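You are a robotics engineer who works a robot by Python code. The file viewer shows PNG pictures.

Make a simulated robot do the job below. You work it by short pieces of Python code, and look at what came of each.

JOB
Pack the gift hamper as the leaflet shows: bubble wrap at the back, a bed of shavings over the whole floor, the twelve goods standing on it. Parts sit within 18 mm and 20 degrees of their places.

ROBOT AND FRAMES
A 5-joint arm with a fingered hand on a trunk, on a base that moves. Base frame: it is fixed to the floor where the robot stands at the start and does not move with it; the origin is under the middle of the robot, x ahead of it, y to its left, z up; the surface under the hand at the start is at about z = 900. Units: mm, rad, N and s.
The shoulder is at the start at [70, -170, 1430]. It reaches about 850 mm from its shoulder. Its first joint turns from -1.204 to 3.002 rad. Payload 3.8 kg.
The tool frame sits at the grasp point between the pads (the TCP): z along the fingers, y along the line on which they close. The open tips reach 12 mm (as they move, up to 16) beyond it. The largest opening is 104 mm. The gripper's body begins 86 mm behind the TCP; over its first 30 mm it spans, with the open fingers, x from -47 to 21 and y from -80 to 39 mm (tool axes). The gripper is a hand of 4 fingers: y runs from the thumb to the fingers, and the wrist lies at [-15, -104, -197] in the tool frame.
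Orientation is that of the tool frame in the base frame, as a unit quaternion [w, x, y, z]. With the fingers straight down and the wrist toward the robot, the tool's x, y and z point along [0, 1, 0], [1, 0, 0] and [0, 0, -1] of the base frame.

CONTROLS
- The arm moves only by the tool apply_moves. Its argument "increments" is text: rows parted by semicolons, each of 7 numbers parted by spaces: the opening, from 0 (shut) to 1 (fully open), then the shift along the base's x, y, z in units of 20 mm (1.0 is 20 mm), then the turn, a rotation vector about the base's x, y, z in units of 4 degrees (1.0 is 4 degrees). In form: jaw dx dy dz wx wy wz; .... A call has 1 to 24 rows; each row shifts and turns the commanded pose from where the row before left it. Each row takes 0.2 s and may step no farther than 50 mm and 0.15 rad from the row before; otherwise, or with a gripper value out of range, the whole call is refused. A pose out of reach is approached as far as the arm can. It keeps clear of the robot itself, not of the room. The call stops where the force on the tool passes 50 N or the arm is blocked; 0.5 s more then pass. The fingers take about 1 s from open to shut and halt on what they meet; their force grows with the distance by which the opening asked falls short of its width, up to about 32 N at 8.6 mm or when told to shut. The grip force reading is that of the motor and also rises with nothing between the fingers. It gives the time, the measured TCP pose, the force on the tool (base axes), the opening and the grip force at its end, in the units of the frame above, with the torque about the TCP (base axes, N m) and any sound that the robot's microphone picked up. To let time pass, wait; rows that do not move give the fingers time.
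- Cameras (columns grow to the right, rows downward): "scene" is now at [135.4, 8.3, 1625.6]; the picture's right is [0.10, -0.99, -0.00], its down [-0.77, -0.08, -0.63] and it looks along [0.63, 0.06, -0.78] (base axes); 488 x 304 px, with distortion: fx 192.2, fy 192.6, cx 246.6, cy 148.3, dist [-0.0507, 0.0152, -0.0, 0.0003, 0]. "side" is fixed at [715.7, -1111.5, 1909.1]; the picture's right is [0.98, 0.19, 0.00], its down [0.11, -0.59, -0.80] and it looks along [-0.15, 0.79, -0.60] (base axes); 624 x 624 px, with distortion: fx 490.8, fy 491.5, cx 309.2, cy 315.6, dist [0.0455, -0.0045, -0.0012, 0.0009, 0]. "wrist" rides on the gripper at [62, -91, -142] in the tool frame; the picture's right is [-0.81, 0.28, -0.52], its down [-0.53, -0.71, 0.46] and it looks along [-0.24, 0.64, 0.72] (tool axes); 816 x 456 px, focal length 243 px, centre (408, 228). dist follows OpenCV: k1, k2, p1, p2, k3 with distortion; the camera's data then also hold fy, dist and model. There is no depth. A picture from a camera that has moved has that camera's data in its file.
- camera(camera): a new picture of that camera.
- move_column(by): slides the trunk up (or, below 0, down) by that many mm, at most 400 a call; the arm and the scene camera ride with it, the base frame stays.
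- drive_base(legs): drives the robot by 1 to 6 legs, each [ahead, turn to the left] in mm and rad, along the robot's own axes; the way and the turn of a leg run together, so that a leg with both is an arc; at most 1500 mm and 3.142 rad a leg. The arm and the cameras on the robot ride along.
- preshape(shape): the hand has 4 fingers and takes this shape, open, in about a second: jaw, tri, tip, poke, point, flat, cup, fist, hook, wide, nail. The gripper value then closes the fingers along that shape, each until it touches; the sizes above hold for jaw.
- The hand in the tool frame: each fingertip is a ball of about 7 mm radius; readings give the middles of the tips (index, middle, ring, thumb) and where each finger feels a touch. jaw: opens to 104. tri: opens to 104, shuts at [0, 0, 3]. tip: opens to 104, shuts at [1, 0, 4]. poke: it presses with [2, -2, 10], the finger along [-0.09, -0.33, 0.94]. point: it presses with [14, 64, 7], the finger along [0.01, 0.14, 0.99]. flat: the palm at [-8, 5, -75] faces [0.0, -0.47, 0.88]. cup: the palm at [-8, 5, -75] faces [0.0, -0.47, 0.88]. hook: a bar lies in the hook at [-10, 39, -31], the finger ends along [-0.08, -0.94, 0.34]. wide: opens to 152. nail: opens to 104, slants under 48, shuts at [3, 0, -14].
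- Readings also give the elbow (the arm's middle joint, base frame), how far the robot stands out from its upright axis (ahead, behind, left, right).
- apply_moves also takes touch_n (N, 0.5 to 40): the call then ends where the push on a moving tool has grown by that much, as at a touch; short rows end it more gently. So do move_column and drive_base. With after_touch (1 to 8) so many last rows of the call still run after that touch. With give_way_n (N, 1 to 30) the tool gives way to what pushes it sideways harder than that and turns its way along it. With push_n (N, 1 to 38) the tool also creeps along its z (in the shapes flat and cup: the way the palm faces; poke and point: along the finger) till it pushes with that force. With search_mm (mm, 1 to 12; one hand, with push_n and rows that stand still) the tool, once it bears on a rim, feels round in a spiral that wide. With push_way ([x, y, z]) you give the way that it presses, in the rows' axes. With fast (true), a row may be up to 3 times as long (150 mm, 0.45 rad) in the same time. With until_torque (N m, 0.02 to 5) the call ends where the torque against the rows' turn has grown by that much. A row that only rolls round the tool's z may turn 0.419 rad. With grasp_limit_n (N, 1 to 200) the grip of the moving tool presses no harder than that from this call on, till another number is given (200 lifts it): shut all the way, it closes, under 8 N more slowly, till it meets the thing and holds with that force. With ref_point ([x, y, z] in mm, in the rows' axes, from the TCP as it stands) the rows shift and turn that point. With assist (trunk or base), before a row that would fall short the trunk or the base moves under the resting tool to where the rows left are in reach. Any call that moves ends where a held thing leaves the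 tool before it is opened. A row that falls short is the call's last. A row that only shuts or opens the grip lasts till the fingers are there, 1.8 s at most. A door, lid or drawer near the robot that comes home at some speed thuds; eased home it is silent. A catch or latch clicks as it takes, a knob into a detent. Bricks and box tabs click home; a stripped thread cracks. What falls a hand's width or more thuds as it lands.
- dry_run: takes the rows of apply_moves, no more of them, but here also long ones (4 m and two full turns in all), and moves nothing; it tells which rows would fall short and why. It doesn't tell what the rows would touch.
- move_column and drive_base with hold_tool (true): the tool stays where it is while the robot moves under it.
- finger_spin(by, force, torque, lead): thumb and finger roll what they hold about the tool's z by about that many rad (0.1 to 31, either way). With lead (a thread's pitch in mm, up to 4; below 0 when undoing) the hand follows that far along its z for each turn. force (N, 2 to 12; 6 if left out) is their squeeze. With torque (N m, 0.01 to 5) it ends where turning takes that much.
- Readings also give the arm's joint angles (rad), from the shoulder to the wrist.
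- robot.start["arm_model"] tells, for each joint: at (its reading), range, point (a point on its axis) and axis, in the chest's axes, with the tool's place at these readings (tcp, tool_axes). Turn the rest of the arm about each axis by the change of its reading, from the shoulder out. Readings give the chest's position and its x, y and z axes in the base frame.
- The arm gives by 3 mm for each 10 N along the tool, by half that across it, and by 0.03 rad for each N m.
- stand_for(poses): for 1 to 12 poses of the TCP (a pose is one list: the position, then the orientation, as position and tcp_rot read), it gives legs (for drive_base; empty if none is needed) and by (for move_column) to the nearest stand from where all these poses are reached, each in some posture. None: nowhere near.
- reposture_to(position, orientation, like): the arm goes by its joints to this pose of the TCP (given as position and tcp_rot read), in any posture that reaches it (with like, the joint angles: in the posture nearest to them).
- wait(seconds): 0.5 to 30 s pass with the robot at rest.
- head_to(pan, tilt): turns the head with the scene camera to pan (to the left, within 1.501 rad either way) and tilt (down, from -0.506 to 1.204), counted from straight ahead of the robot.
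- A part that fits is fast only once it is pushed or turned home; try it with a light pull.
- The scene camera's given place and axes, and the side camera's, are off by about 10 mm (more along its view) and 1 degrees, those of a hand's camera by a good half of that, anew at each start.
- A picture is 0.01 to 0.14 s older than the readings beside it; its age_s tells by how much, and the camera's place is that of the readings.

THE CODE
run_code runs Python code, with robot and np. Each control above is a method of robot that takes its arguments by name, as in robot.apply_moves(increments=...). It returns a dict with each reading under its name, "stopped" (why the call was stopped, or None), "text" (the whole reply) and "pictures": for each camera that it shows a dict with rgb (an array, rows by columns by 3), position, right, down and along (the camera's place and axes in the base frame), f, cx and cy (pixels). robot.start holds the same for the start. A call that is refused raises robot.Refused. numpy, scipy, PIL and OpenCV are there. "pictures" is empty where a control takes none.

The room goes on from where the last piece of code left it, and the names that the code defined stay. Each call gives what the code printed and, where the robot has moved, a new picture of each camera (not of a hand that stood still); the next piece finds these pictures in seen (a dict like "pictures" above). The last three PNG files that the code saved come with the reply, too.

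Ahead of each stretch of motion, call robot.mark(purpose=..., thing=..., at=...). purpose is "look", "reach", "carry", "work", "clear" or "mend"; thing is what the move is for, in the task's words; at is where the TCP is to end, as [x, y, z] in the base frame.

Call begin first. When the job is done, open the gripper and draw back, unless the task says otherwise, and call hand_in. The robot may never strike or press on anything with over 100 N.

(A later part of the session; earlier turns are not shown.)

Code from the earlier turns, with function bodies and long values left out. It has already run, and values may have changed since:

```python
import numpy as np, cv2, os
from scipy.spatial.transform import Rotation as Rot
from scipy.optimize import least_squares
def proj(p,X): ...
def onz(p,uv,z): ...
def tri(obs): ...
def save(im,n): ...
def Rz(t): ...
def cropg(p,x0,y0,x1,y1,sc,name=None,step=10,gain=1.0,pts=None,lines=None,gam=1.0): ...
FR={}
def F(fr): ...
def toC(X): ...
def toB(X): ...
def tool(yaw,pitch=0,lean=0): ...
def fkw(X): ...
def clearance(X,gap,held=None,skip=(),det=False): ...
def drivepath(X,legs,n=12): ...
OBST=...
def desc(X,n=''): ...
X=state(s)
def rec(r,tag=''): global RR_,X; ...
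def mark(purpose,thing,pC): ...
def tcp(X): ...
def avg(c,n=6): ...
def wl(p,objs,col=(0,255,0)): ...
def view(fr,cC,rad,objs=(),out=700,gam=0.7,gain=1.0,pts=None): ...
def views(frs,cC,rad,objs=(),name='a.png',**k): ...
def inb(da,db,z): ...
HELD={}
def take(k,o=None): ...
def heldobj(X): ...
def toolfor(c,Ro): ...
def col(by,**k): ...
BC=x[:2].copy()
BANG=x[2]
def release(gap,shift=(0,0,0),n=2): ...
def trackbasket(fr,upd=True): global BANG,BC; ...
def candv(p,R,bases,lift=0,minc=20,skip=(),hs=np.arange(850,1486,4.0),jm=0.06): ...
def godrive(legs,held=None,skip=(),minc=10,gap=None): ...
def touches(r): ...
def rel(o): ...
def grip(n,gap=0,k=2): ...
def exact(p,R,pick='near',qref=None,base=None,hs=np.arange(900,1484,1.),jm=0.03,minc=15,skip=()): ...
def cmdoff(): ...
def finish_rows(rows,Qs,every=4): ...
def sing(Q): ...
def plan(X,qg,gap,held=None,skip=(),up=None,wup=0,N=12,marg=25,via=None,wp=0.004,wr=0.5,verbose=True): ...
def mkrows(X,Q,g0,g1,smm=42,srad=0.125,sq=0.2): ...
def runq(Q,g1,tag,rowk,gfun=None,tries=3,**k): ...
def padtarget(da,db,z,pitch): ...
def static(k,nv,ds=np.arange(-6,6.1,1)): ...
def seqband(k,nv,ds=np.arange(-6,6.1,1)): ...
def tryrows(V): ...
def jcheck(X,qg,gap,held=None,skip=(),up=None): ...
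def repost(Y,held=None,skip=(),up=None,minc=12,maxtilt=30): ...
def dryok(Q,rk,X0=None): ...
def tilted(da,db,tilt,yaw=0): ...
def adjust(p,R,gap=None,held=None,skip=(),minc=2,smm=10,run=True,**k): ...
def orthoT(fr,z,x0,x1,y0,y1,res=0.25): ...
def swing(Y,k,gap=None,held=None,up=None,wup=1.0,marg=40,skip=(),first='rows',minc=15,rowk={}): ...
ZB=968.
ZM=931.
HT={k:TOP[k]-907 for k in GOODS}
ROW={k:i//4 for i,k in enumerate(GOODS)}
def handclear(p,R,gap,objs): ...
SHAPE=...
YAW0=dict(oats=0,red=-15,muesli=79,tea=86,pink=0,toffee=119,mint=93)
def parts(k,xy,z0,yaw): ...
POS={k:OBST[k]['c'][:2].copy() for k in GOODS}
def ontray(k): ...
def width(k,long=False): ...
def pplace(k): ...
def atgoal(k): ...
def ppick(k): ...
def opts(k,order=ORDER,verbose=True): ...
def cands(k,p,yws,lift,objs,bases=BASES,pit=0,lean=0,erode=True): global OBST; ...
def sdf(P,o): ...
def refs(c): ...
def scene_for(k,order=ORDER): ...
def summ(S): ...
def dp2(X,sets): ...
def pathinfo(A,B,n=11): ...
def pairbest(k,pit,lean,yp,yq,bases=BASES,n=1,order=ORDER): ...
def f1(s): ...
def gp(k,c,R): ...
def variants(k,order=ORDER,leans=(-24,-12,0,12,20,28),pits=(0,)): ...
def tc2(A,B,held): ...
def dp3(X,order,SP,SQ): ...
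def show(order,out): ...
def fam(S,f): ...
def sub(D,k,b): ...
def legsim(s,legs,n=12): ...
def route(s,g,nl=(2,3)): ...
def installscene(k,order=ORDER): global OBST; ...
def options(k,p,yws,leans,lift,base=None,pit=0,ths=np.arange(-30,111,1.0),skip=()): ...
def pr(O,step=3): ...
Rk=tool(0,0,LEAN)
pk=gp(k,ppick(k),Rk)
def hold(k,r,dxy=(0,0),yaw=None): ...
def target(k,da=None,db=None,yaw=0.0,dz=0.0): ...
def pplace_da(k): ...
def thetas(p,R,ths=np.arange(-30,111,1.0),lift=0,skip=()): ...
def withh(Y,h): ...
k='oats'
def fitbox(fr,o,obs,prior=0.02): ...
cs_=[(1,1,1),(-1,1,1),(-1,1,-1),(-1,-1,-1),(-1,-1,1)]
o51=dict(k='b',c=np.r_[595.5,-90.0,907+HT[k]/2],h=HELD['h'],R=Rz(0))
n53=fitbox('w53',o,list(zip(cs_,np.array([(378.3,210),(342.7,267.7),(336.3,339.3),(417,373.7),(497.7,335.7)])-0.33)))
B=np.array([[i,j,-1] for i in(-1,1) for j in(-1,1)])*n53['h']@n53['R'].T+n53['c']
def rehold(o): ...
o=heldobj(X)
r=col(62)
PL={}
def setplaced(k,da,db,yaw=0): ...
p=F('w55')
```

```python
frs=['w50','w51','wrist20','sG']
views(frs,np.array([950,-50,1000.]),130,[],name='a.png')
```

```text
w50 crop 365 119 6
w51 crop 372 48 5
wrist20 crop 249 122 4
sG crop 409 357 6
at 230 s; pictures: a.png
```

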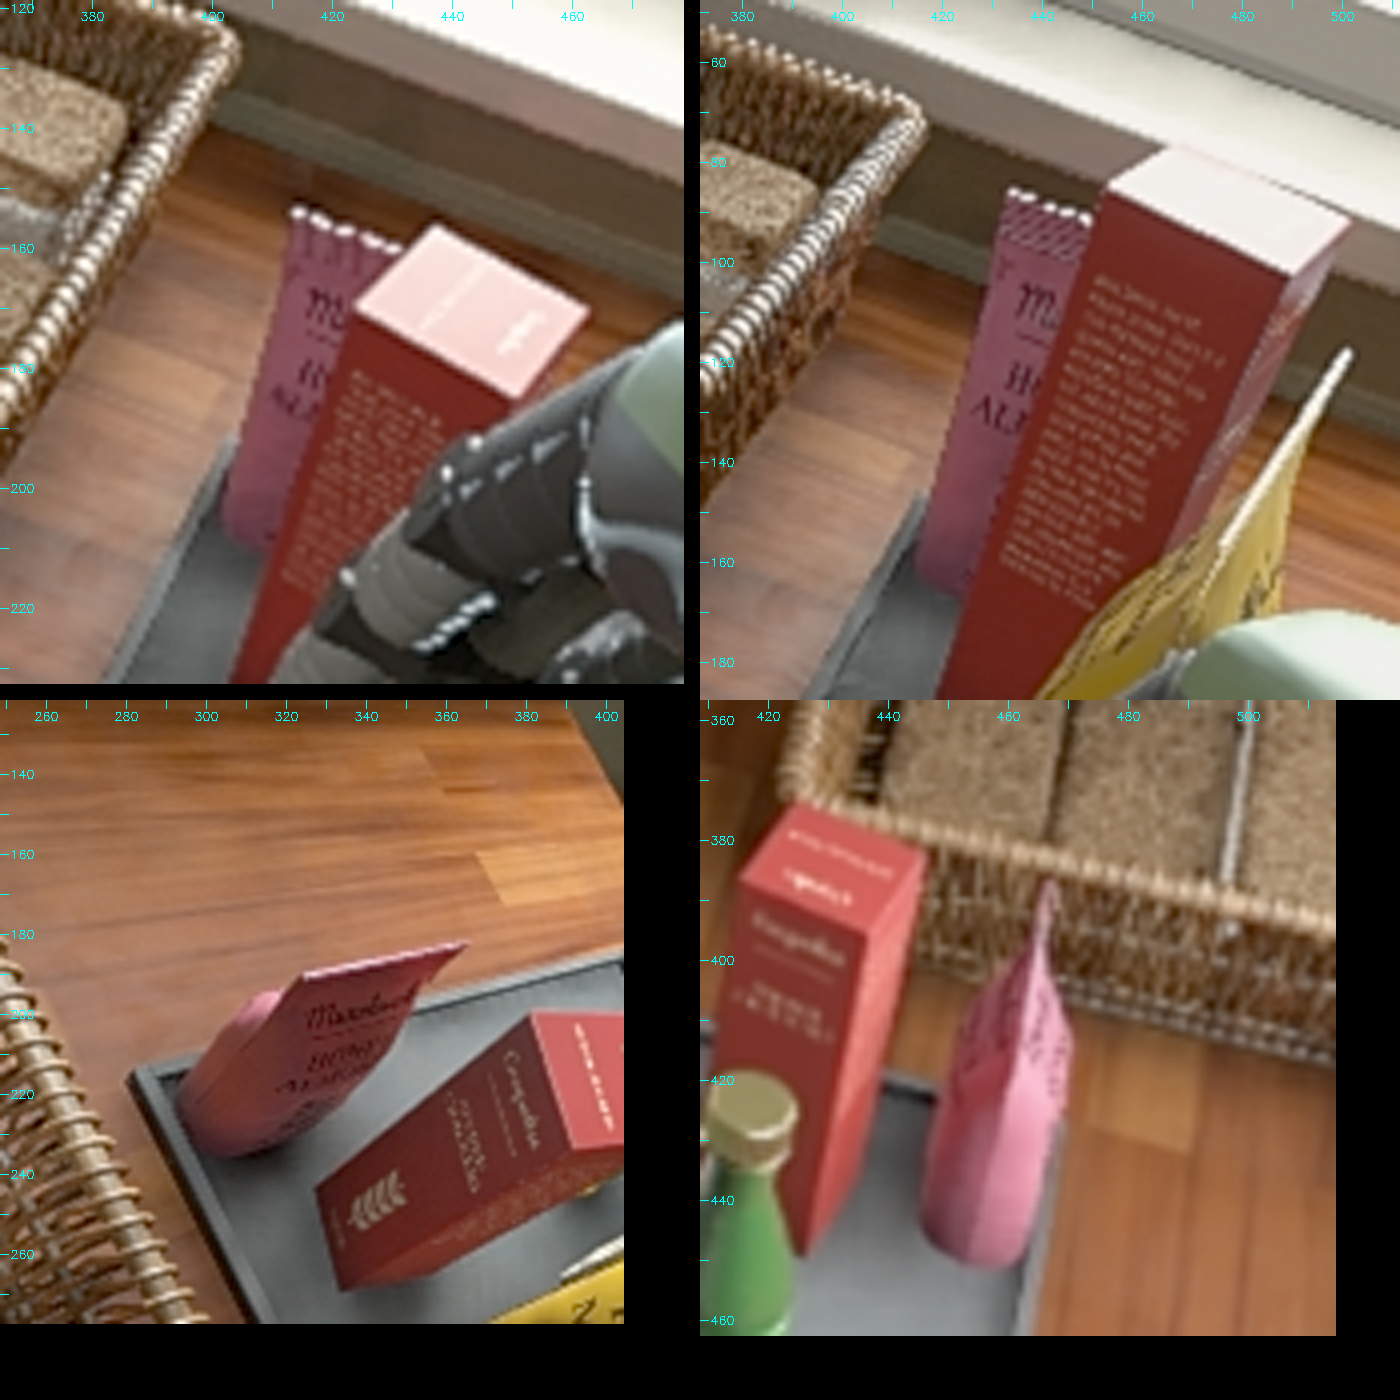

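```python
def px(x0,y0,sc,X_,Y_): return np.array([x0+(X_+0.5)/sc-0.5,y0+(Y_+0.5)/sc-0.5])
P1,e=tri([(F('w50'),px(365,119,6,292,208)),(F('w51'),px(372,48,5,307,189)),(F('wrist20'),px(249,122,4,302,275)),(F('sG'),px(409,357,6,351,178))]);print(toC(P1).round(1),e)
P2=onz(F('wrist20'),px(249,122,4,468,243),P1[2])[0];print(toC(P2).round(1),np.linalg.norm(P2-P1))
# muesli seam
M1,e=tri([(F('w51'),px(372,48,5,650,349)),(F('sG'),px(250,335,6,901,316))]);print(toC(M1).round(1),e)
M2=onz(F('sG'),px(250,335,6,667,222),M1[2])[0];print(toC(M2).round(1),np.linalg.norm(M2-M1))
```

```text
[ 947.3  -17.8 1050.5] [array([0.6, 0.3]), array([ 0.2, -1.1]), array([-1.2,  0.5]), array([-0.3,  0.2])]
[ 945.9  -98.2 1050.5] 80.46163987292373
[ 801.9 -121.3 1094.7] [array([-0., -0.]), array([-0.,  0.])]
[ 703.7 -100.9 1094.7] 100.27351511431388
at 230 s; pictures: none, as the robot has not moved
```

```python
POS['pink']=np.array([946.6,-58.]);HT['pink']=143.5;YAW0['pink']=-1;SHAPE['pink']=(23.5,40)
POS['muesli']=np.array([752.8,-111.1]);HT['muesli']=187.7;YAW0['muesli']=78.3;SHAPE['muesli']=(25,50)
for j in ('pink','muesli'): OBST.update(ontray(j))
def reach(k,thing,yaw,lean,th,pit=0,off=None,skipown=True):
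    """turn the base to th, then bring the arm to the posture of the grasp (trunk height unchanged)"""
    global pk,Rk
    Rk=tool(yaw,pit,lean);pk=gp(k,ppick(k),Rk)+(0 if off is None else np.array(off));sk=(k,k+'#t')
    mark('reach',thing,pk)
    if abs(np.radians(th)-X[2])>0.01: godrive([[0,np.radians(th)-X[2]]])
    Y=exact(pk,Rk,qref=np.array([-.9,1.9,.9,.7,1.8]),skip=sk);desc(Y,'pick');return repost(Y)
def look(tag,objs,box=(250,150,600,456),c=None,rad=150,sc=3):
    FR['w'+tag]=('wrist',avg('wrist',3));FR['s'+tag]=('side',avg('side',4))
    p=F('w'+tag);save(cropg(p,*box,sc,gam=0.6,lines=wl(p,objs)),'b.png')
    if c is not None: save(view('s'+tag,c,rad,objs),'a.png')
k='red';Rk=tool(-15,0,16);print(handclear(gp(k,ppick(k),Rk),Rk,76,{j:o for j,o in OBST.items() if j!=k}))
r=reach('red','red crackers box',-15,16,26)
print(pk)
look('56',[OBST[j] for j in ('red','pink','pink#t','muesli','muesli#t','bottle','bottle#t')])
```

```text
(15.7, 'pink#t', 6)
 drive [[0.0, -0.47]] a max 196.0 [('oats', (26, 1, 'hand10')), ('red', (98, 12, 'hand10')), ('wall', (100, 0, 'hand7'))]
drive t 232.2 stop None tcpC [ 945.6    8.8 1174.3] ypl [-25.3   0.2  20. ] F [-0.5 -0.1  0. ] gap 76.0 gf 0.1 base [195.7 452.9] 26.2 h 1422.9 q [-1.03  1.94  0.76  0.48  2.86] []
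pick base [196. 453.] 26.2 h 1313.0 q [-0.95  1.75  0.54  0.8   2.49] tcp [ 868.4  -79.3 1069.1] ypl [-15.  -0.  16.] elbow [ 541.   62. 1325.]
 joint line: len 118.0 dev 5.0 sink 0.0 tilt None [('red', (70, 49, 'hand10')), ('muesli#t', (86, 49, 'hand15')), ('pink#t', (108, 0, 'hand10')), ('bottle#t', (112, 49, 'hand10'))]
repost t 234.1 stop None tcpC [ 868.8  -80.4 1179.6] ypl [-14.9   0.2  16.2] F [-0.2 -0.2  1.2] gap 76.0 gf 0.0 base [196.  451.1] 26.22 h 1423.3 q [-0.95  1.75  0.54  0.8   2.49] []
   off by [ 0.4 -1.1  0.5] [ 0. -0.  0.  0. -0.]
[ 868.496  -79.293 1068.994]
at 234 s; pictures: scene, wrist, side, b.png
```

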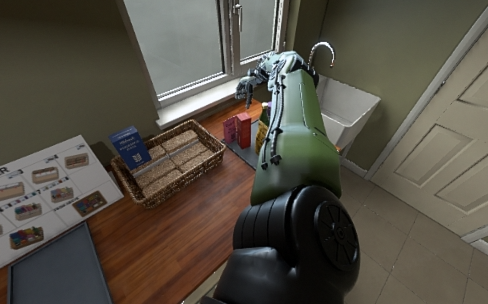

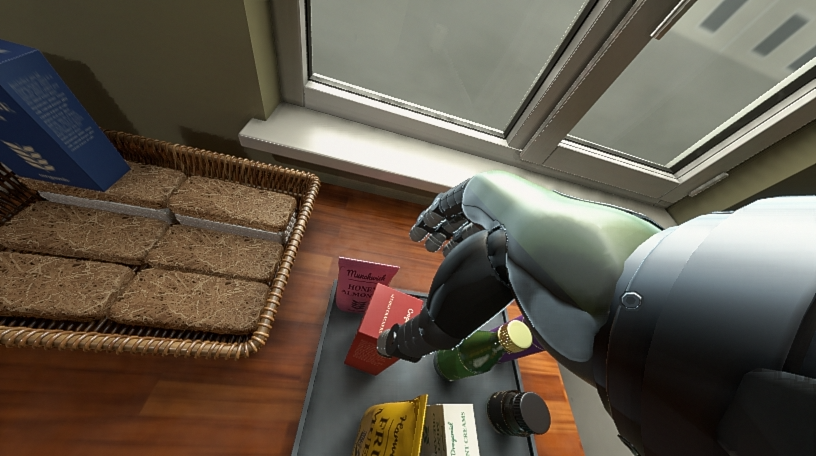

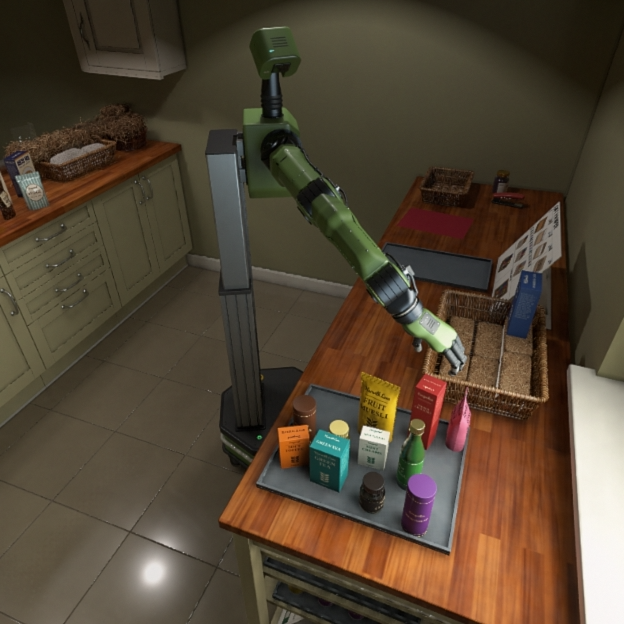

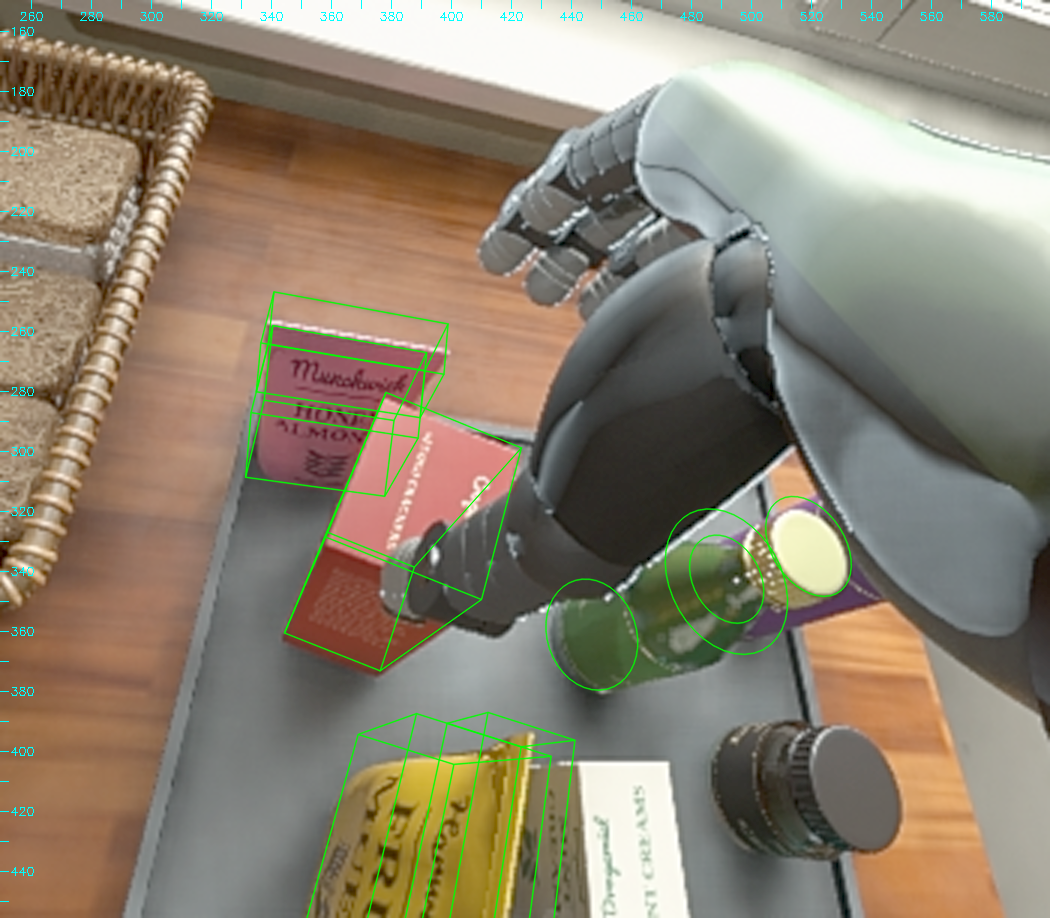

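```python
def descend(z,gap=None,held=None,skip=(),minc=2,**kw):
    Y=withh(X,X[3]+z-tcp(X)[2]);c=clearance(np.linspace(X,Y,14),gap or RR_['finger_gap'],held,skip,True);print(' down',c[:4])
    if c[0][1][0]<minc: raise Exception('not run')
    return col(z-tcp(X)[2],**kw)
r=descend(pk[2]-0.5)
if not r['stopped'] and np.linalg.norm(r['force'])<2.5:
    r=grip(14)
    hold('red',r)
    pp,Rp=target('red',db=34);S=thetas(pp,Rp,lift=60)
    for s in S[::2]: print(np.degrees(s[2]).round(),s[3].round(),s[4:].round(2))
    for dz in (125,150,160):
        Y=withh(X,X[3]+dz);print(dz,clearance(drivepath(Y,[[0,np.radians(48)-X[2]]]),50,HELD['S'],(),True)[:3])
look('57',[heldobj(X)])
```

```text
down [('red', (9, 13, 'hand17')), ('pink#t', (15, 13, 'hand6')), ('muesli#t', (27, 13, 'hand17')), ('muesli', (33, 13, 'hand15'))]
col t 235.9 stop None tcpC [ 869.1  -78.9 1068.6] ypl [-14.8   0.2  16.2] F [-0.3 -0.1 -0.1] gap 76.0 gf 0.0 base [196.1 451.9] 26.22 h 1311.9 q [-0.95  1.75  0.54  0.8   2.49] []
grip t 237.6 stop None tcpC [ 869.2  -80.8 1067.3] ypl [-14.9   0.2  16.2] F [ 0.7 -0.9 -0.1] gap 48.1 gf 14.5 base [196.4 450.7] 26.22 h 1311.0 q [-0.95  1.75  0.54  0.8   2.49] ['mean force: [0.03, -0.28, 0.28]', 'touch: [[6.2, 25.7, 3.9], [-11.3, 24.1, 3.9], [-27.1, 24.5, 0.8], [0.0, -29.9, 2.5]]', "joints allow a turn about the tool's z of: [0.0, 0.0]"]
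width 54.8 mid -2.5
model offset along the closing line -1.1
held red [-23.8  -2.5  61.6] 24
44.0 1270.0 [-1.07  2.11  0.44  0.84  2.89]
46.0 1299.0 [-1.07  2.05  0.49  0.77  2.86]
48.0 1318.0 [-1.06  1.99  0.51  0.74  2.83]
50.0 1333.0 [-1.06  1.94  0.51  0.72  2.81]
52.0 1344.0 [-1.06  1.89  0.51  0.71  2.79]
54.0 1354.0 [-1.06  1.84  0.49  0.71  2.77]
56.0 1361.0 [-1.06  1.79  0.47  0.72  2.75]
58.0 1367.0 [-1.05  1.75  0.44  0.73  2.74]
60.0 1370.0 [-1.05  1.71  0.4   0.75  2.72]
62.0 1371.0 [-1.05  1.67  0.35  0.78  2.71]
125 [('pink#t', (-6, 4, 'held')), ('basket#r', (26, 6, 'held')), ('basket#R', (31, 6, 'held'))]
150 [('pink#t', (10, 4, 'held')), ('muesli#t', (36, 0, 'held')), ('muesli', (40, 0, 'held'))]
160 [('pink#t', (19, 4, 'held')), ('muesli#t', (36, 0, 'held')), ('muesli', (46, 0, 'held'))]
at 238 s; pictures: scene, wrist, side, b.png
```

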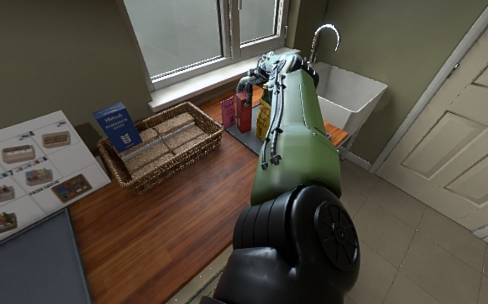

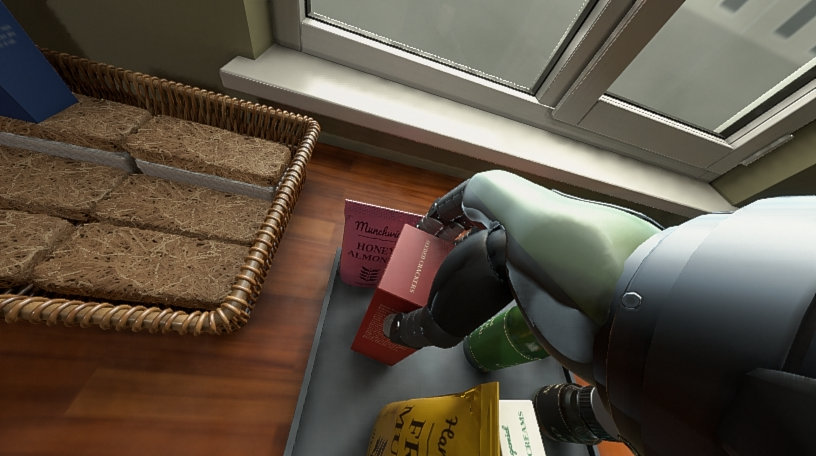

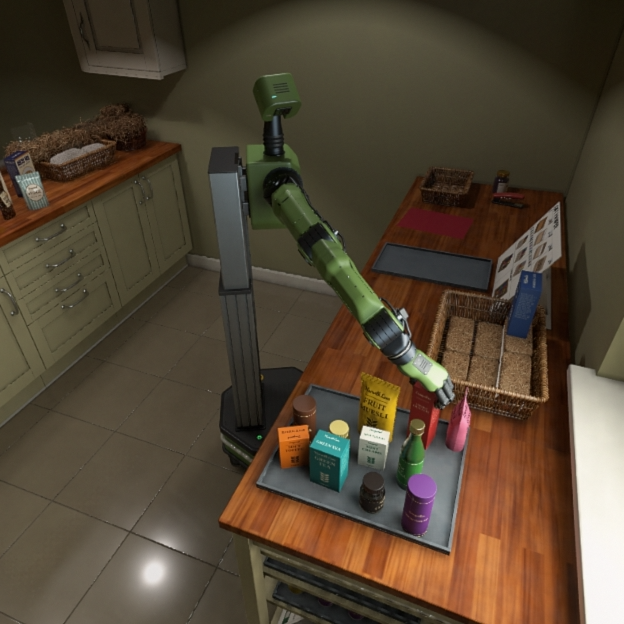

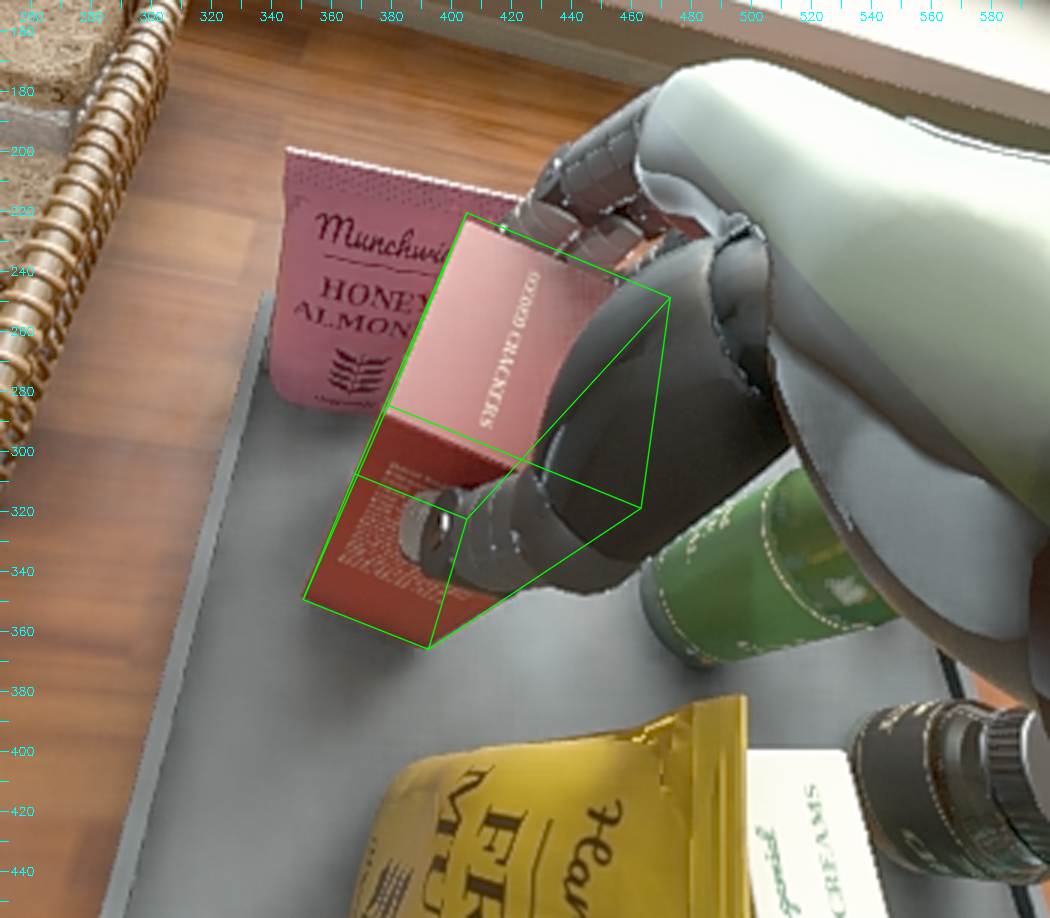

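```python
def optall(p,k,yaw,lean,pit=0,base=None,ths=np.arange(-60,181,2.0),lift=0,skip=()):
    b=X[:2] if base is None else base;R=tool(yaw,pit,lean)
    S=candv(gp(k,p,R),R,np.array([[b[0],b[1],np.radians(t)] for t in ths]),lift=lift,minc=12,jm=0.05,skip=skip,hs=np.arange(850,1486,2.0))
    return S[S[:,6]>0.36] if len(S) else S
def rng_(S):
    o=''
    for nm,m in (('B',S[:,4]<-0.2),('M',(S[:,4]>=-0.2)&(S[:,4]<=0.6)),('A',S[:,4]>0.6)):
        if m.any(): o+='%s%d..%d '%(nm,np.degrees(S[m,2]).min(),np.degrees(S[m,2]).max())
    return o
for yaw in (-105,-90,-75,-60,-45,-30,-15,0,15,30,45,60,75,165):
    print(yaw,' | '.join('%d: %s'%(ln,rng_(optall(ppick('red'),'red',yaw,ln))) for ln in (-30,-15,0,16,28)))
print('place')
for yaw in (-90,0,90):
    print(yaw,' | '.join('%d: %s'%(ln,rng_(optall(pplace('red'),'red',yaw,ln))) for ln in (-30,-15,0,16,28)))
```

```text
-105 -30:  | -15:  | 0:  | 16: A22..58  | 28: M16..20 A16..68 
-90 -30:  | -15:  | 0: A28..44  | 16: A14..64  | 28: M10..12 A8..76 
-75 -30:  | -15:  | 0: A18..56  | 16: A4..70  | 28: A-6..80 
-60 -30:  | -15: A24..52  | 0: A10..59  | 16: A-8..72  | 28: A-12..70 
-45 -30: A28..56  | -15: A16..59  | 0: A0..64  | 16: B52..52 A0..64  | 28: B24..44 A16..59 
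-30 -30: M22..24 A18..66  | -15: A4..68  | 0: A-6..64  | 16: B6..44 A22..56  | 28: B10..36 A34..48 
-15 -30: A8..78  | -15: A-10..70  | 0: B46..48 A18..58  | 16: B14..32  | 28: 
0 -30: B62..64 A-10..80  | -15: B44..52 A8..66  | 0: B8..40 A40..42  | 16:  | 28: 
15 -30: B14..40 A2..70  | -15: B2..46 A24..58  | 0:  | 16:  | 28: 
30 -30: B0..40 A20..64  | -15: B12..40 A40..42  | 0:  | 16:  | 28: 
45 -30: B8..40 A29..56  | -15:  | 0:  | 16:  | 28: 
60 -30: B16..34  | -15:  | 0:  | 16:  | 28: 
75 -30:  | -15:  | 0:  | 16:  | 28: 
165 -30:  | -15:  | 0:  | 16:  | 28: 
place
-90 -30:  | -15:  | 0:  | 16:  | 28: A56..84 
0 -30: A50..86  | -15: A36..84  | 0: A44..72  | 16: B42..62  | 28: 
90 -30:  | -15:  | 0:  | 16:  | 28:
at 238 s; pictures: none, as the robot has not moved
```

```python
def rngB(S):
    S=S[S[:,4]<-0.2] if len(S) else S
    return '%d..%d'%(np.degrees(S[:,2]).min(),np.degrees(S[:,2]).max()) if len(S) else '-'
TH=np.arange(-20,100,1.0)
for b_ in (160,200,240,280):
    print('b',b_)
    for ln in (20,24,28,32):
        print('  lean',ln,'red pick',' '.join('%d:%s'%(y,rngB(optall(ppick('red'),'red',y,ln,base=(200,b_),ths=TH,lift=120))) for y in (35,45,55,65,75)),
          '| place',' '.join('%d:%s'%(y,rngB(optall(pplace('red'),'red',y,ln,base=(200,b_),ths=TH,lift=55))) for y in (1,5,9)),
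          '| muesli',rngB(optall(ppick('muesli'),'muesli',78.3,ln,base=(200,b_),ths=TH,lift=120,skip=('muesli','muesli#t'))),' '.join('%d:%s'%(y,rngB(optall(pplace('muesli'),'muesli',y,ln,base=(200,b_),ths=TH,lift=55))) for y in (1,5)))
for y in (-25,-30,-35,-40): print(y,rngB(optall(ppick('red'),'red',y,16,ths=TH)))
```

```text
b 160
  lean 20 red pick 35:20..29 45:24..34 55:28..39 65:32..48 75:39..50 | place 1:- 5:- 9:71..76 | muesli 16..26 1:66..69 5:59..73
  lean 24 red pick 35:22..32 45:26..37 55:31..45 65:37..50 75:- | place 1:- 5:- 9:69..78 | muesli 18..29 1:63..71 5:58..75
  lean 28 red pick 35:24..35 45:29..42 55:35..52 65:- 75:- | place 1:47..49 5:72..76 9:68..77 | muesli 20..34 1:61..70 5:58..81
  lean 32 red pick 35:26..38 45:32..54 55:41..47 65:- 75:- | place 1:49..50 5:70..75 9:67..85 | muesli 22..37 1:59..74 5:58..79
b 200
  lean 20 red pick 35:20..31 45:24..36 55:29..46 65:39..44 75:- | place 1:- 5:- 9:63..72 | muesli 16..28 1:58..68 5:52..71
  lean 24 red pick 35:23..34 45:28..42 55:35..46 65:- 75:- | place 1:43..43 5:67..71 9:62..75 | muesli 18..32 1:57..68 5:52..79
  lean 28 red pick 35:25..38 45:31..49 55:- 65:- 75:- | place 1:45..46 5:65..73 9:61..75 | muesli 20..33 1:56..72 5:53..77
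  lean 32 red pick 35:28..45 45:38..43 55:- 65:- 75:- | place 1:47..71 5:64..72 9:62..82 | muesli 23..35 1:55..77 5:54..75
b 240
  lean 20 red pick 35:22..34 45:27..47 55:- 65:- 75:- | place 1:- 5:62..66 9:56..70 | muesli 17..29 1:52..67 5:47..76
  lean 24 red pick 35:25..39 45:33..42 55:- 65:- 75:- | place 1:66..66 5:59..69 9:56..72 | muesli 19..31 1:51..72 5:48..74
  lean 28 red pick 35:29..45 45:- 55:- 65:- 75:- | place 1:64..68 5:59..71 9:56..80 | muesli 23..32 1:51..75 5:49..72
  lean 32 red pick 35:35..40 45:- 55:- 65:- 75:- | place 1:62..69 5:59..69 9:57..78 | muesli - 1:51..73 5:51..70
b 280
  lean 20 red pick 35:26..43 45:- 55:- 65:- 75:- | place 1:61..62 5:54..65 9:50..69 | muesli 20..29 1:46..74 5:44..71
  lean 24 red pick 35:33..37 45:- 55:- 65:- 75:- | place 1:59..64 5:54..68 9:51..71 | muesli 31..31 1:47..72 5:46..65
  lean 28 red pick 35:- 45:- 55:- 65:- 75:- | place 1:58..66 5:54..68 9:52..76 | muesli - 1:48..70 5:49..65
  lean 32 red pick 35:- 45:- 55:- 65:- 75:- | place 1:57..67 5:55..74 9:54..74 | muesli - 1:49..68 5:52..64
-25 4..41
-30 6..44
-35 25..47
-40 37..50
at 238 s; pictures: none, as the robot has not moved
```

```python
res=[];ZC=898.
TH=np.arange(10,60,2.0)
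for a_ in range(620,781,40):
  for b_ in range(40,400,40):
    for y1 in (50,60,70,80,90):
        c=np.r_[a_,b_,ZC+HT['red']/2];p1,R1=toolfor(c,Rz(np.radians(y1)))
        R2=tool(y1-90,0,16);p2=gp('red',np.r_[a_,b_,ZC+HT['red']-32],R2)
        BS=np.array([[X[0],X[1],np.radians(t)] for t in TH])
        S1=candv(p1,R1,BS,lift=60,minc=15,jm=0.08);S1=S1[(S1[:,4]<-0.2)&(S1[:,6]>0.42)]
        if not len(S1): continue
        S2=candv(p2,R2,BS,lift=125,minc=15,jm=0.08);S2=S2[(S2[:,4]<-0.2)&(S2[:,6]>0.42)]
        for s1 in S1:
            for s2 in S2[np.abs(S2[:,2]-s1[2])<1e-3]:
                turn=abs(s1[2]-X[2])+abs(np.radians(48)-s1[2])
                res.append((turn*1.6+np.linalg.norm(s1[4:]-X[4:])+np.linalg.norm(s1[4:]-s2[4:])+np.linalg.norm(s2[4:]-[-1.06,2,.5,.74,2.83])+(abs(s1[3]-X[3])+abs(s1[3]-s2[3])+abs(s2[3]-1318))/250,a_,b_,y1,s1,s2))
res.sort(key=lambda t:t[0]);print(len(res))
for t in res[:8]: print(round(t[0],2),t[1:4],np.degrees(t[4][2]).round(),t[4][3].round(),t[4][4:].round(2),t[5][3].round(),t[5][4:].round(2))
```

```text
0
at 238 s; pictures: none, as the robot has not moved
```

```python
res=[];TH=np.arange(-10,100,2.0);BS=np.array([[X[0],X[1],np.radians(t)] for t in TH]);qP=np.array([-1.06,2,.5,.74,2.83])
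for a_ in range(620,781,40):
  for b_ in range(40,520,40):
    for y1 in (30,45,60,75,90,105):
        c=np.r_[a_,b_,ZC+HT['red']/2];p1,R1=toolfor(c,Rz(np.radians(y1)))
        R2=tool(y1-90,0,16);p2=gp('red',np.r_[a_,b_,ZC+HT['red']-32],R2)
        S1=candv(p1,R1,BS,lift=60,minc=15,jm=0.08);S1=S1[(S1[:,4]<-0.2)&(S1[:,6]>0.42)]
        if not len(S1): continue
        S2=candv(p2,R2,BS,lift=125,minc=15,jm=0.08);S2=S2[(S2[:,4]<-0.2)&(S2[:,6]>0.42)]
        best=None
        for s1 in S1:
            for s2 in S2:
                turn=abs(s1[2]-X[2])+abs(s2[2]-s1[2])+abs(np.radians(48)-s2[2])
                t=(turn*1.6+np.linalg.norm(s1[4:]-X[4:])+np.linalg.norm(s1[4:]-s2[4:])+np.linalg.norm(s2[4:]-qP)+(abs(s1[3]-X[3])+abs(s1[3]-s2[3])+abs(s2[3]-1318))/250,a_,b_,y1,s1,s2)
                if best is None or t[0]<best[0]: best=t
        if best: res.append(best)
res.sort(key=lambda t:t[0]);print(len(res))
for t in res[:10]: print(round(t[0],2),t[1:4],np.degrees(t[4][2]).round(),t[4][3].round(),t[4][4:].round(2),np.degrees(t[5][2]).round(),t[5][3].round(),t[5][4:].round(2))
```

```text
101
6.78 (780, 200, 105) 26.0 1312.0 [-1.07  2.2   0.97  1.5   1.1 ] 12.0 1331.0 [-0.75  2.15  1.76  0.12  2.3 ]
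6.81 (780, 280, 105) 28.0 1300.0 [-0.95  2.25  1.18  1.35  1.23] 16.0 1329.0 [-0.74  2.23  1.91 -0.07  2.43]
6.81 (780, 240, 105) 28.0 1325.0 [-1.04  2.2   1.08  1.39  1.14] 14.0 1332.0 [-0.74  2.18  1.84  0.02  2.36]
6.87 (780, 320, 105) 30.0 1293.0 [-0.9   2.26  1.26  1.28  1.3 ] 18.0 1321.0 [-0.73  2.29  1.98 -0.15  2.52]
6.89 (780, 240, 90) 26.0 1312.0 [-0.92  2.15  1.19  1.25  1.36] 10.0 1316.0 [-0.76  2.39  1.93 -0.2   2.7 ]
6.89 (780, 360, 105) 34.0 1315.0 [-0.91  2.22  1.32  1.18  1.32] 22.0 1334.0 [-0.76  2.29  2.02 -0.26  2.57]
6.92 (740, 320, 105) 26.0 1304.0 [-0.87  2.31  1.45  1.15  1.29] 16.0 1327.0 [-0.72  2.28  2.11 -0.26  2.49]
6.95 (780, 200, 90) 26.0 1322.0 [-0.98  2.1   1.07  1.33  1.29] 10.0 1337.0 [-0.79  2.26  1.86 -0.14  2.57]
6.98 (780, 160, 90) 26.0 1318.0 [-1.02  2.06  0.94  1.45  1.24] 8.0 1332.0 [-0.78  2.22  1.78 -0.03  2.51]
6.99 (740, 280, 105) 24.0 1321.0 [-0.94  2.29  1.37  1.2   1.21] 12.0 1315.0 [-0.69  2.28  2.05 -0.14  2.44]
at 238 s; pictures: none, as the robot has not moved
```

```python
spot=np.array([760,235.]);y1=97
p1,R1=toolfor(np.r_[spot,ZC+HT['red']/2],Rz(np.radians(y1)));Y1=exact(p1,R1,qref=np.array([-.95,2.15,1.2,1.3,1.3]));desc(Y1,'spot')
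R2=tool(y1-90,0,16);p2=gp('red',np.r_[spot,ZC+HT['red']-32],R2);print([(int(np.degrees(s[2]).round()),int(s[3])) for s in thetas(p2,R2,lift=125)])
Y0=withh(X,X[3]+130);c=jcheck(Y0,Y1[4:],50,HELD['S'],(),HELD['up'])
if c[0]>15 and c[1]<185 and c[2]<42:
    mark('carry','red crackers box',p1)
    r=col(130)
    r=repost(exact(p1,R1,qref=Y1[4:]),held=HELD['S'],up=HELD['up'])
    o=heldobj(X);look('58',[o],c=o['c'])
```

```text
spot base [196. 451.] 26.2 h 1348.0 q [-1.01  2.15  1.21  1.23  1.22] tcp [ 754.1  236.5 1058.4] ypl [97.1  0.1 16.3] elbow [ 615.  151. 1422.]
[(5, 1235), (6, 1257), (7, 1276), (8, 1292), (9, 1307), (10, 1320), (11, 1332), (12, 1344), (13, 1354)]
 joint line: len 352.0 dev 39.0 sink 0.0 tilt 8.6 [('basket#n', (-9, 32, 'held')), ('basket#N', (0, 31, 'held')), ('basket#r', (1, 23, 'held')), ('basket#R', (6, 23, 'held'))]
at 238 s; pictures: none, as the robot has not moved
```

```python
import io,contextlib
res=[]
for a_ in (700,720,740,760):
  for b_ in (200,240,280,320):
    for y1 in (75,82,90,97,105):
        p1,R1=toolfor(np.r_[a_,b_,ZC+HT['red']/2],Rz(np.radians(y1)));Y1=exact(p1,R1,qref=np.array([-.95,2.15,1.2,1.3,1.3]),jm=0.06)
        if Y1 is None or Y1[4]>-0.2: continue
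        R2=tool(y1-90,0,16);p2=gp('red',np.r_[a_,b_,ZC+HT['red']-32],R2);S2=thetas(p2,R2,lift=125,ths=np.arange(-10,40,1.))
        if len(S2)<5: continue
        with contextlib.redirect_stdout(io.StringIO()): c=jcheck(withh(X,X[3]+140),Y1[4:],50,HELD['S'],(),HELD['up'])
        res.append((c[0],a_,b_,y1,round(Y1[3]),c[3],int(np.degrees(S2[-1,2]).round()),int(S2[-1,3])))
for t in sorted(res)[::-1][:25]: print(t)
```

```text
(35, 760, 320, 105, 1256, np.float64(5.2), 20, 1358)
(34, 760, 320, 97, 1272, np.float64(4.3), 19, 1356)
(27, 740, 320, 105, 1309, np.float64(6.7), 18, 1349)
(24, 760, 280, 105, 1316, np.float64(8.2), 17, 1357)
(19, 740, 320, 97, 1318, np.float64(5.6), 18, 1356)
(18, 760, 280, 97, 1322, np.float64(6.8), 16, 1355)
(10, 760, 280, 90, 1331, np.float64(5.9), 15, 1356)
(10, 740, 320, 90, 1330, np.float64(4.9), 17, 1358)
(5, 760, 240, 105, 1344, np.float64(10.1), 14, 1352)
(2, 760, 240, 97, 1346, np.float64(8.5), 13, 1351)
(2, 720, 320, 105, 1345, np.float64(7.7), 17, 1351)
(-1, 760, 200, 97, 1357, np.float64(9.7), 11, 1354)
(-1, 700, 200, 82, 1444, np.float64(9.1), 5, 1357)
(-2, 740, 280, 105, 1353, np.float64(9.1), 15, 1351)
(-4, 760, 240, 90, 1353, np.float64(7.4), 12, 1351)
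(-5, 760, 200, 90, 1362, np.float64(8.5), 10, 1353)
(-5, 720, 320, 97, 1351, np.float64(6.6), 17, 1356)
(-6, 740, 280, 97, 1357, np.float64(7.7), 15, 1358)
(-7, 720, 200, 82, 1424, np.float64(8.6), 6, 1355)
(-12, 760, 200, 82, 1373, np.float64(7.3), 9, 1358)
(-12, 740, 280, 90, 1364, np.float64(6.8), 14, 1357)
(-13, 740, 240, 105, 1377, np.float64(10.8), 12, 1349)
(-15, 740, 240, 97, 1378, np.float64(9.2), 12, 1357)
(-15, 740, 200, 90, 1392, np.float64(9.2), 8, 1349)
(-15, 740, 200, 82, 1400, np.float64(8.0), 7, 1352)
at 238 s; pictures: none, as the robot has not moved
```

```python
spot=np.array([760,305.]);y1=99
p1,R1=toolfor(np.r_[spot,ZC+HT['red']/2],Rz(np.radians(y1)));Y1=exact(p1,R1,qref=np.array([-.95,2.15,1.2,1.3,1.3]));desc(Y1,'spot')
Y0=withh(X,X[3]+140);c=jcheck(Y0,Y1[4:],50,HELD['S'],(),HELD['up'])
if c[0]>20 and c[1]<185 and c[2]<42:
    mark('carry','red crackers box',p1)
    r=col(140)
    r=repost(exact(p1,R1,qref=Y1[4:]),held=HELD['S'],up=HELD['up'])
    o=heldobj(X);look('58',[o],c=o['c']);print(o['c'],np.degrees(Rot.from_matrix(o['R']).as_rotvec()))
```

```text
spot base [196. 451.] 26.2 h 1292.0 q [-0.85  2.26  1.37  1.18  1.36] tcp [ 754.   306.3 1058.4] ypl [99.1  0.1 16.3] elbow [ 613.  176. 1412.]
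 joint line: len 426.0 dev 58.0 sink 6.0 tilt 5.7 [('basket#r', (35, 15, 'held')), ('muesli', (36, 0, 'held')), ('muesli#t', (36, 0, 'held')), ('pink#t', (36, 8, 'held'))]
col t 239.6 stop None tcpC [ 868.2  -79.7 1206.9] ypl [-14.9   0.2  16.2] F [ 0.1 -0.1 -0.5] gap 45.7 gf 13.7 base [195.4 451.6] 26.22 h 1450.8 q [-0.95  1.75  0.54  0.8   2.49] ['touch: [[6.4, 23.4, 3.9], [-11.1, 23.0, 4.2], [-26.5, 22.2, -0.4], [0.3, -30.7, 3.6]]']
 joint line: len 425.0 dev 58.0 sink 6.0 tilt 5.7 [('basket#r', (35, 14, 'held')), ('muesli', (35, 0, 'held')), ('muesli#t', (35, 0, 'held')), ('basket#n', (37, 21, 'held'))]
repost t 241.7 stop None tcpC [ 754.   306.9 1218.3] ypl [99.2  0.2 16.3] F [ 0.4 -0.3 -1.4] gap 45.0 gf 14.0 base [196.6 452. ] 26.21 h 1450.6 q [-0.85  2.26  1.37  1.19  1.36] ['touch: [[5.8, 23.7, 4.2], [-10.9, 24.0, 3.9], [-26.8, 22.5, 0.6], [-0.4, -30.1, 2.7]]']
   off by [-0.   0.6 -0.1] [ 0. -0.  0.  0. -0.]
s58 crop 367 220 6
[ 759.656  305.487 1152.431] [ 0.234  0.064 99.164]
at 242 s; pictures: scene, wrist, side, b.png, a.png
```

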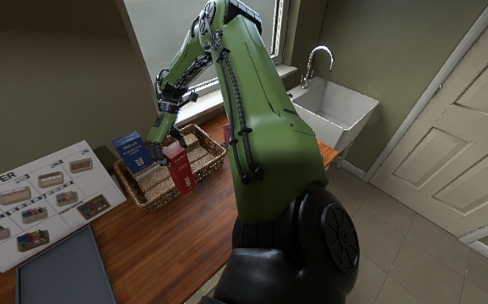

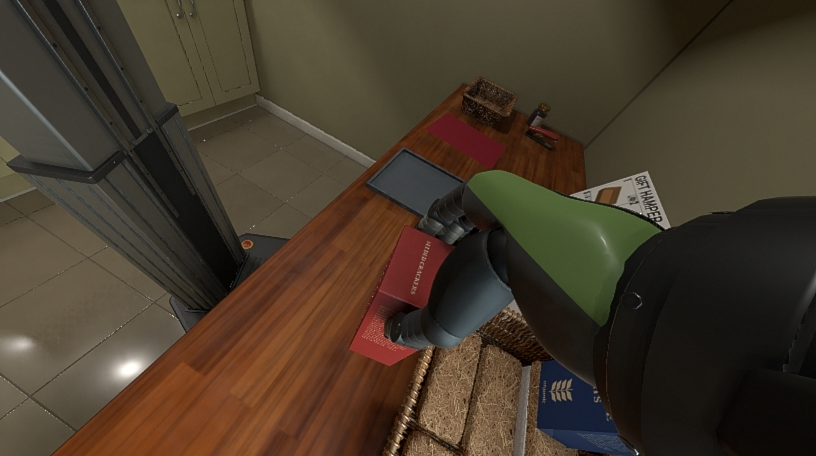

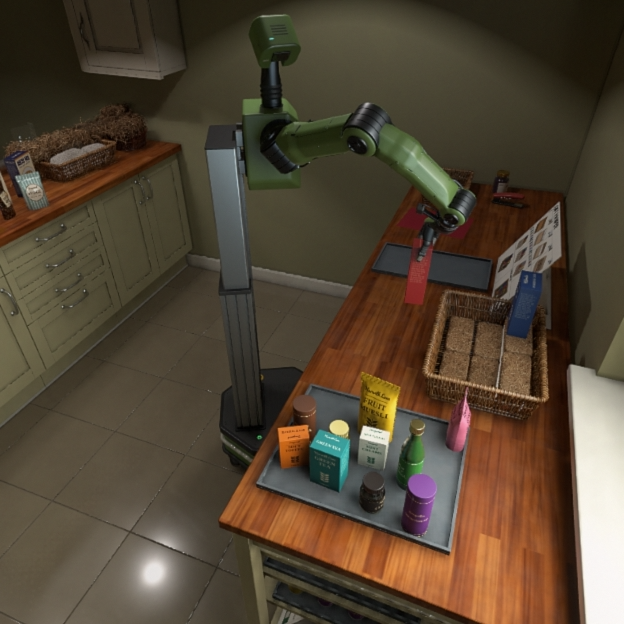

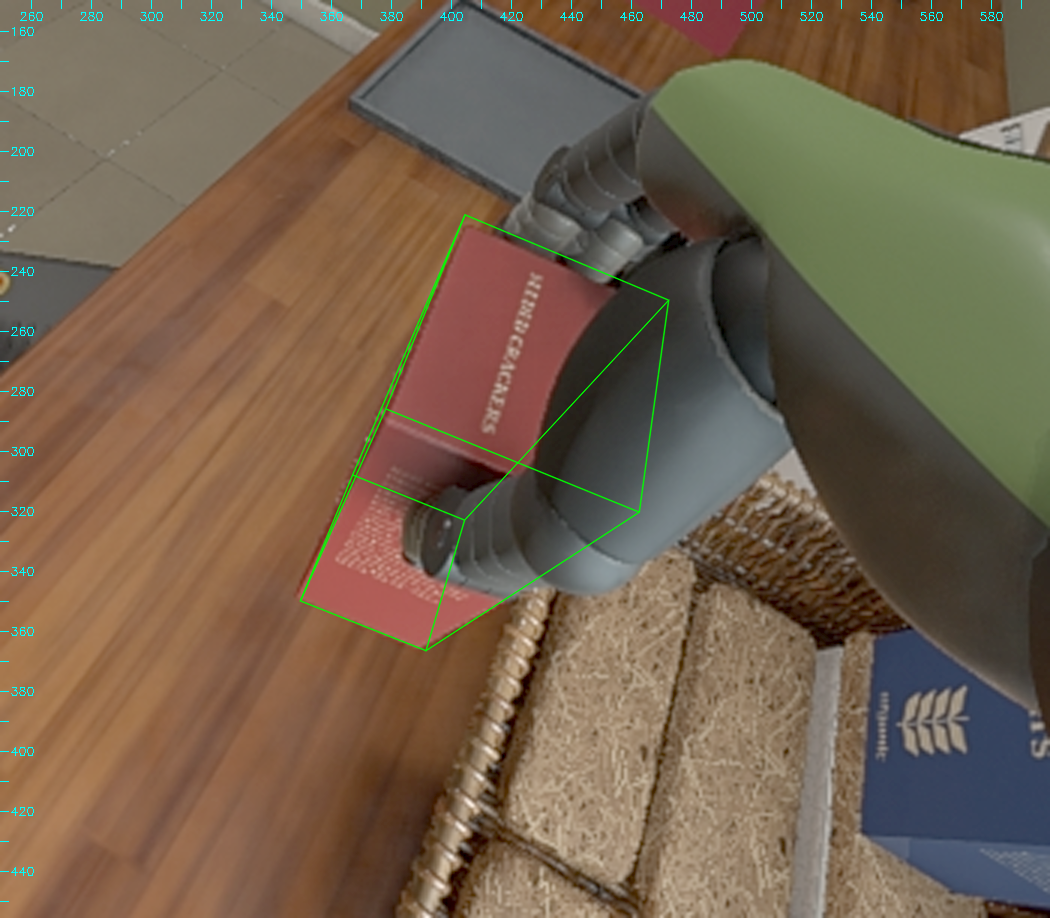

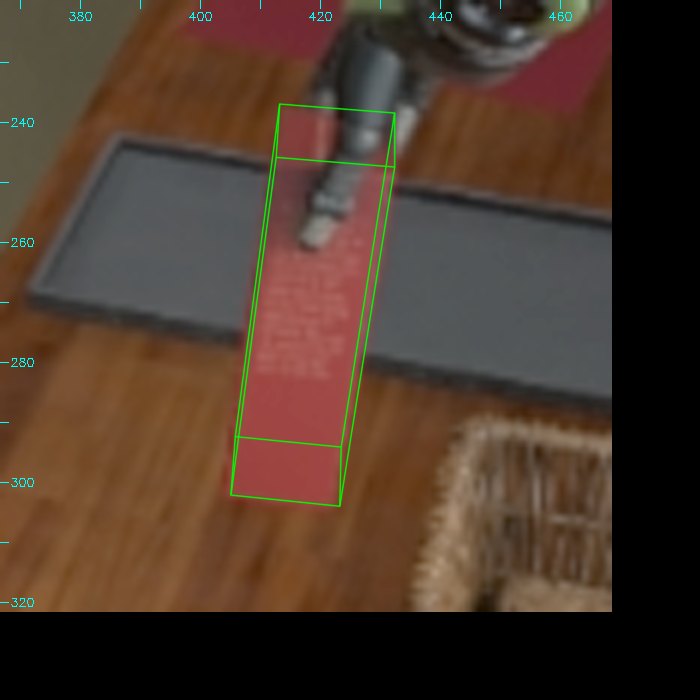

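```python
r=descend(p1[2]+1.5,held=HELD['S'],skip=('counter',))
o=heldobj(X);print('bottom',o['c'][2]-HT['red']/2,r['torque'])
look('59',[o],c=o['c'])
```

```text
down [('basket#n', (43, 13, 'held')), ('basket#N', (50, 9, 'held')), ('pFL', (87, 13, 'held')), ('pFR', (97, 13, 'held'))]
col t 244.1 stop None tcpC [ 752.8  305.8 1061.3] ypl [99.1  0.2 16.1] F [-0.8  0.9  2.6] gap 45.8 gf 14.0 base [194.8 451.3] 26.22 h 1294.2 q [-0.85  2.26  1.37  1.19  1.36] ['touch: [[6.0, 23.6, 4.3], [-11.1, 24.4, 4.4], [-26.8, 23.1, -0.6], [0.9, -30.1, 3.1]]']
bottom 900.9880008468017 [-0.01, 0.0, 0.0]
s59 crop 363 266 7
at 244 s; pictures: scene, wrist, side, b.png, a.png
```

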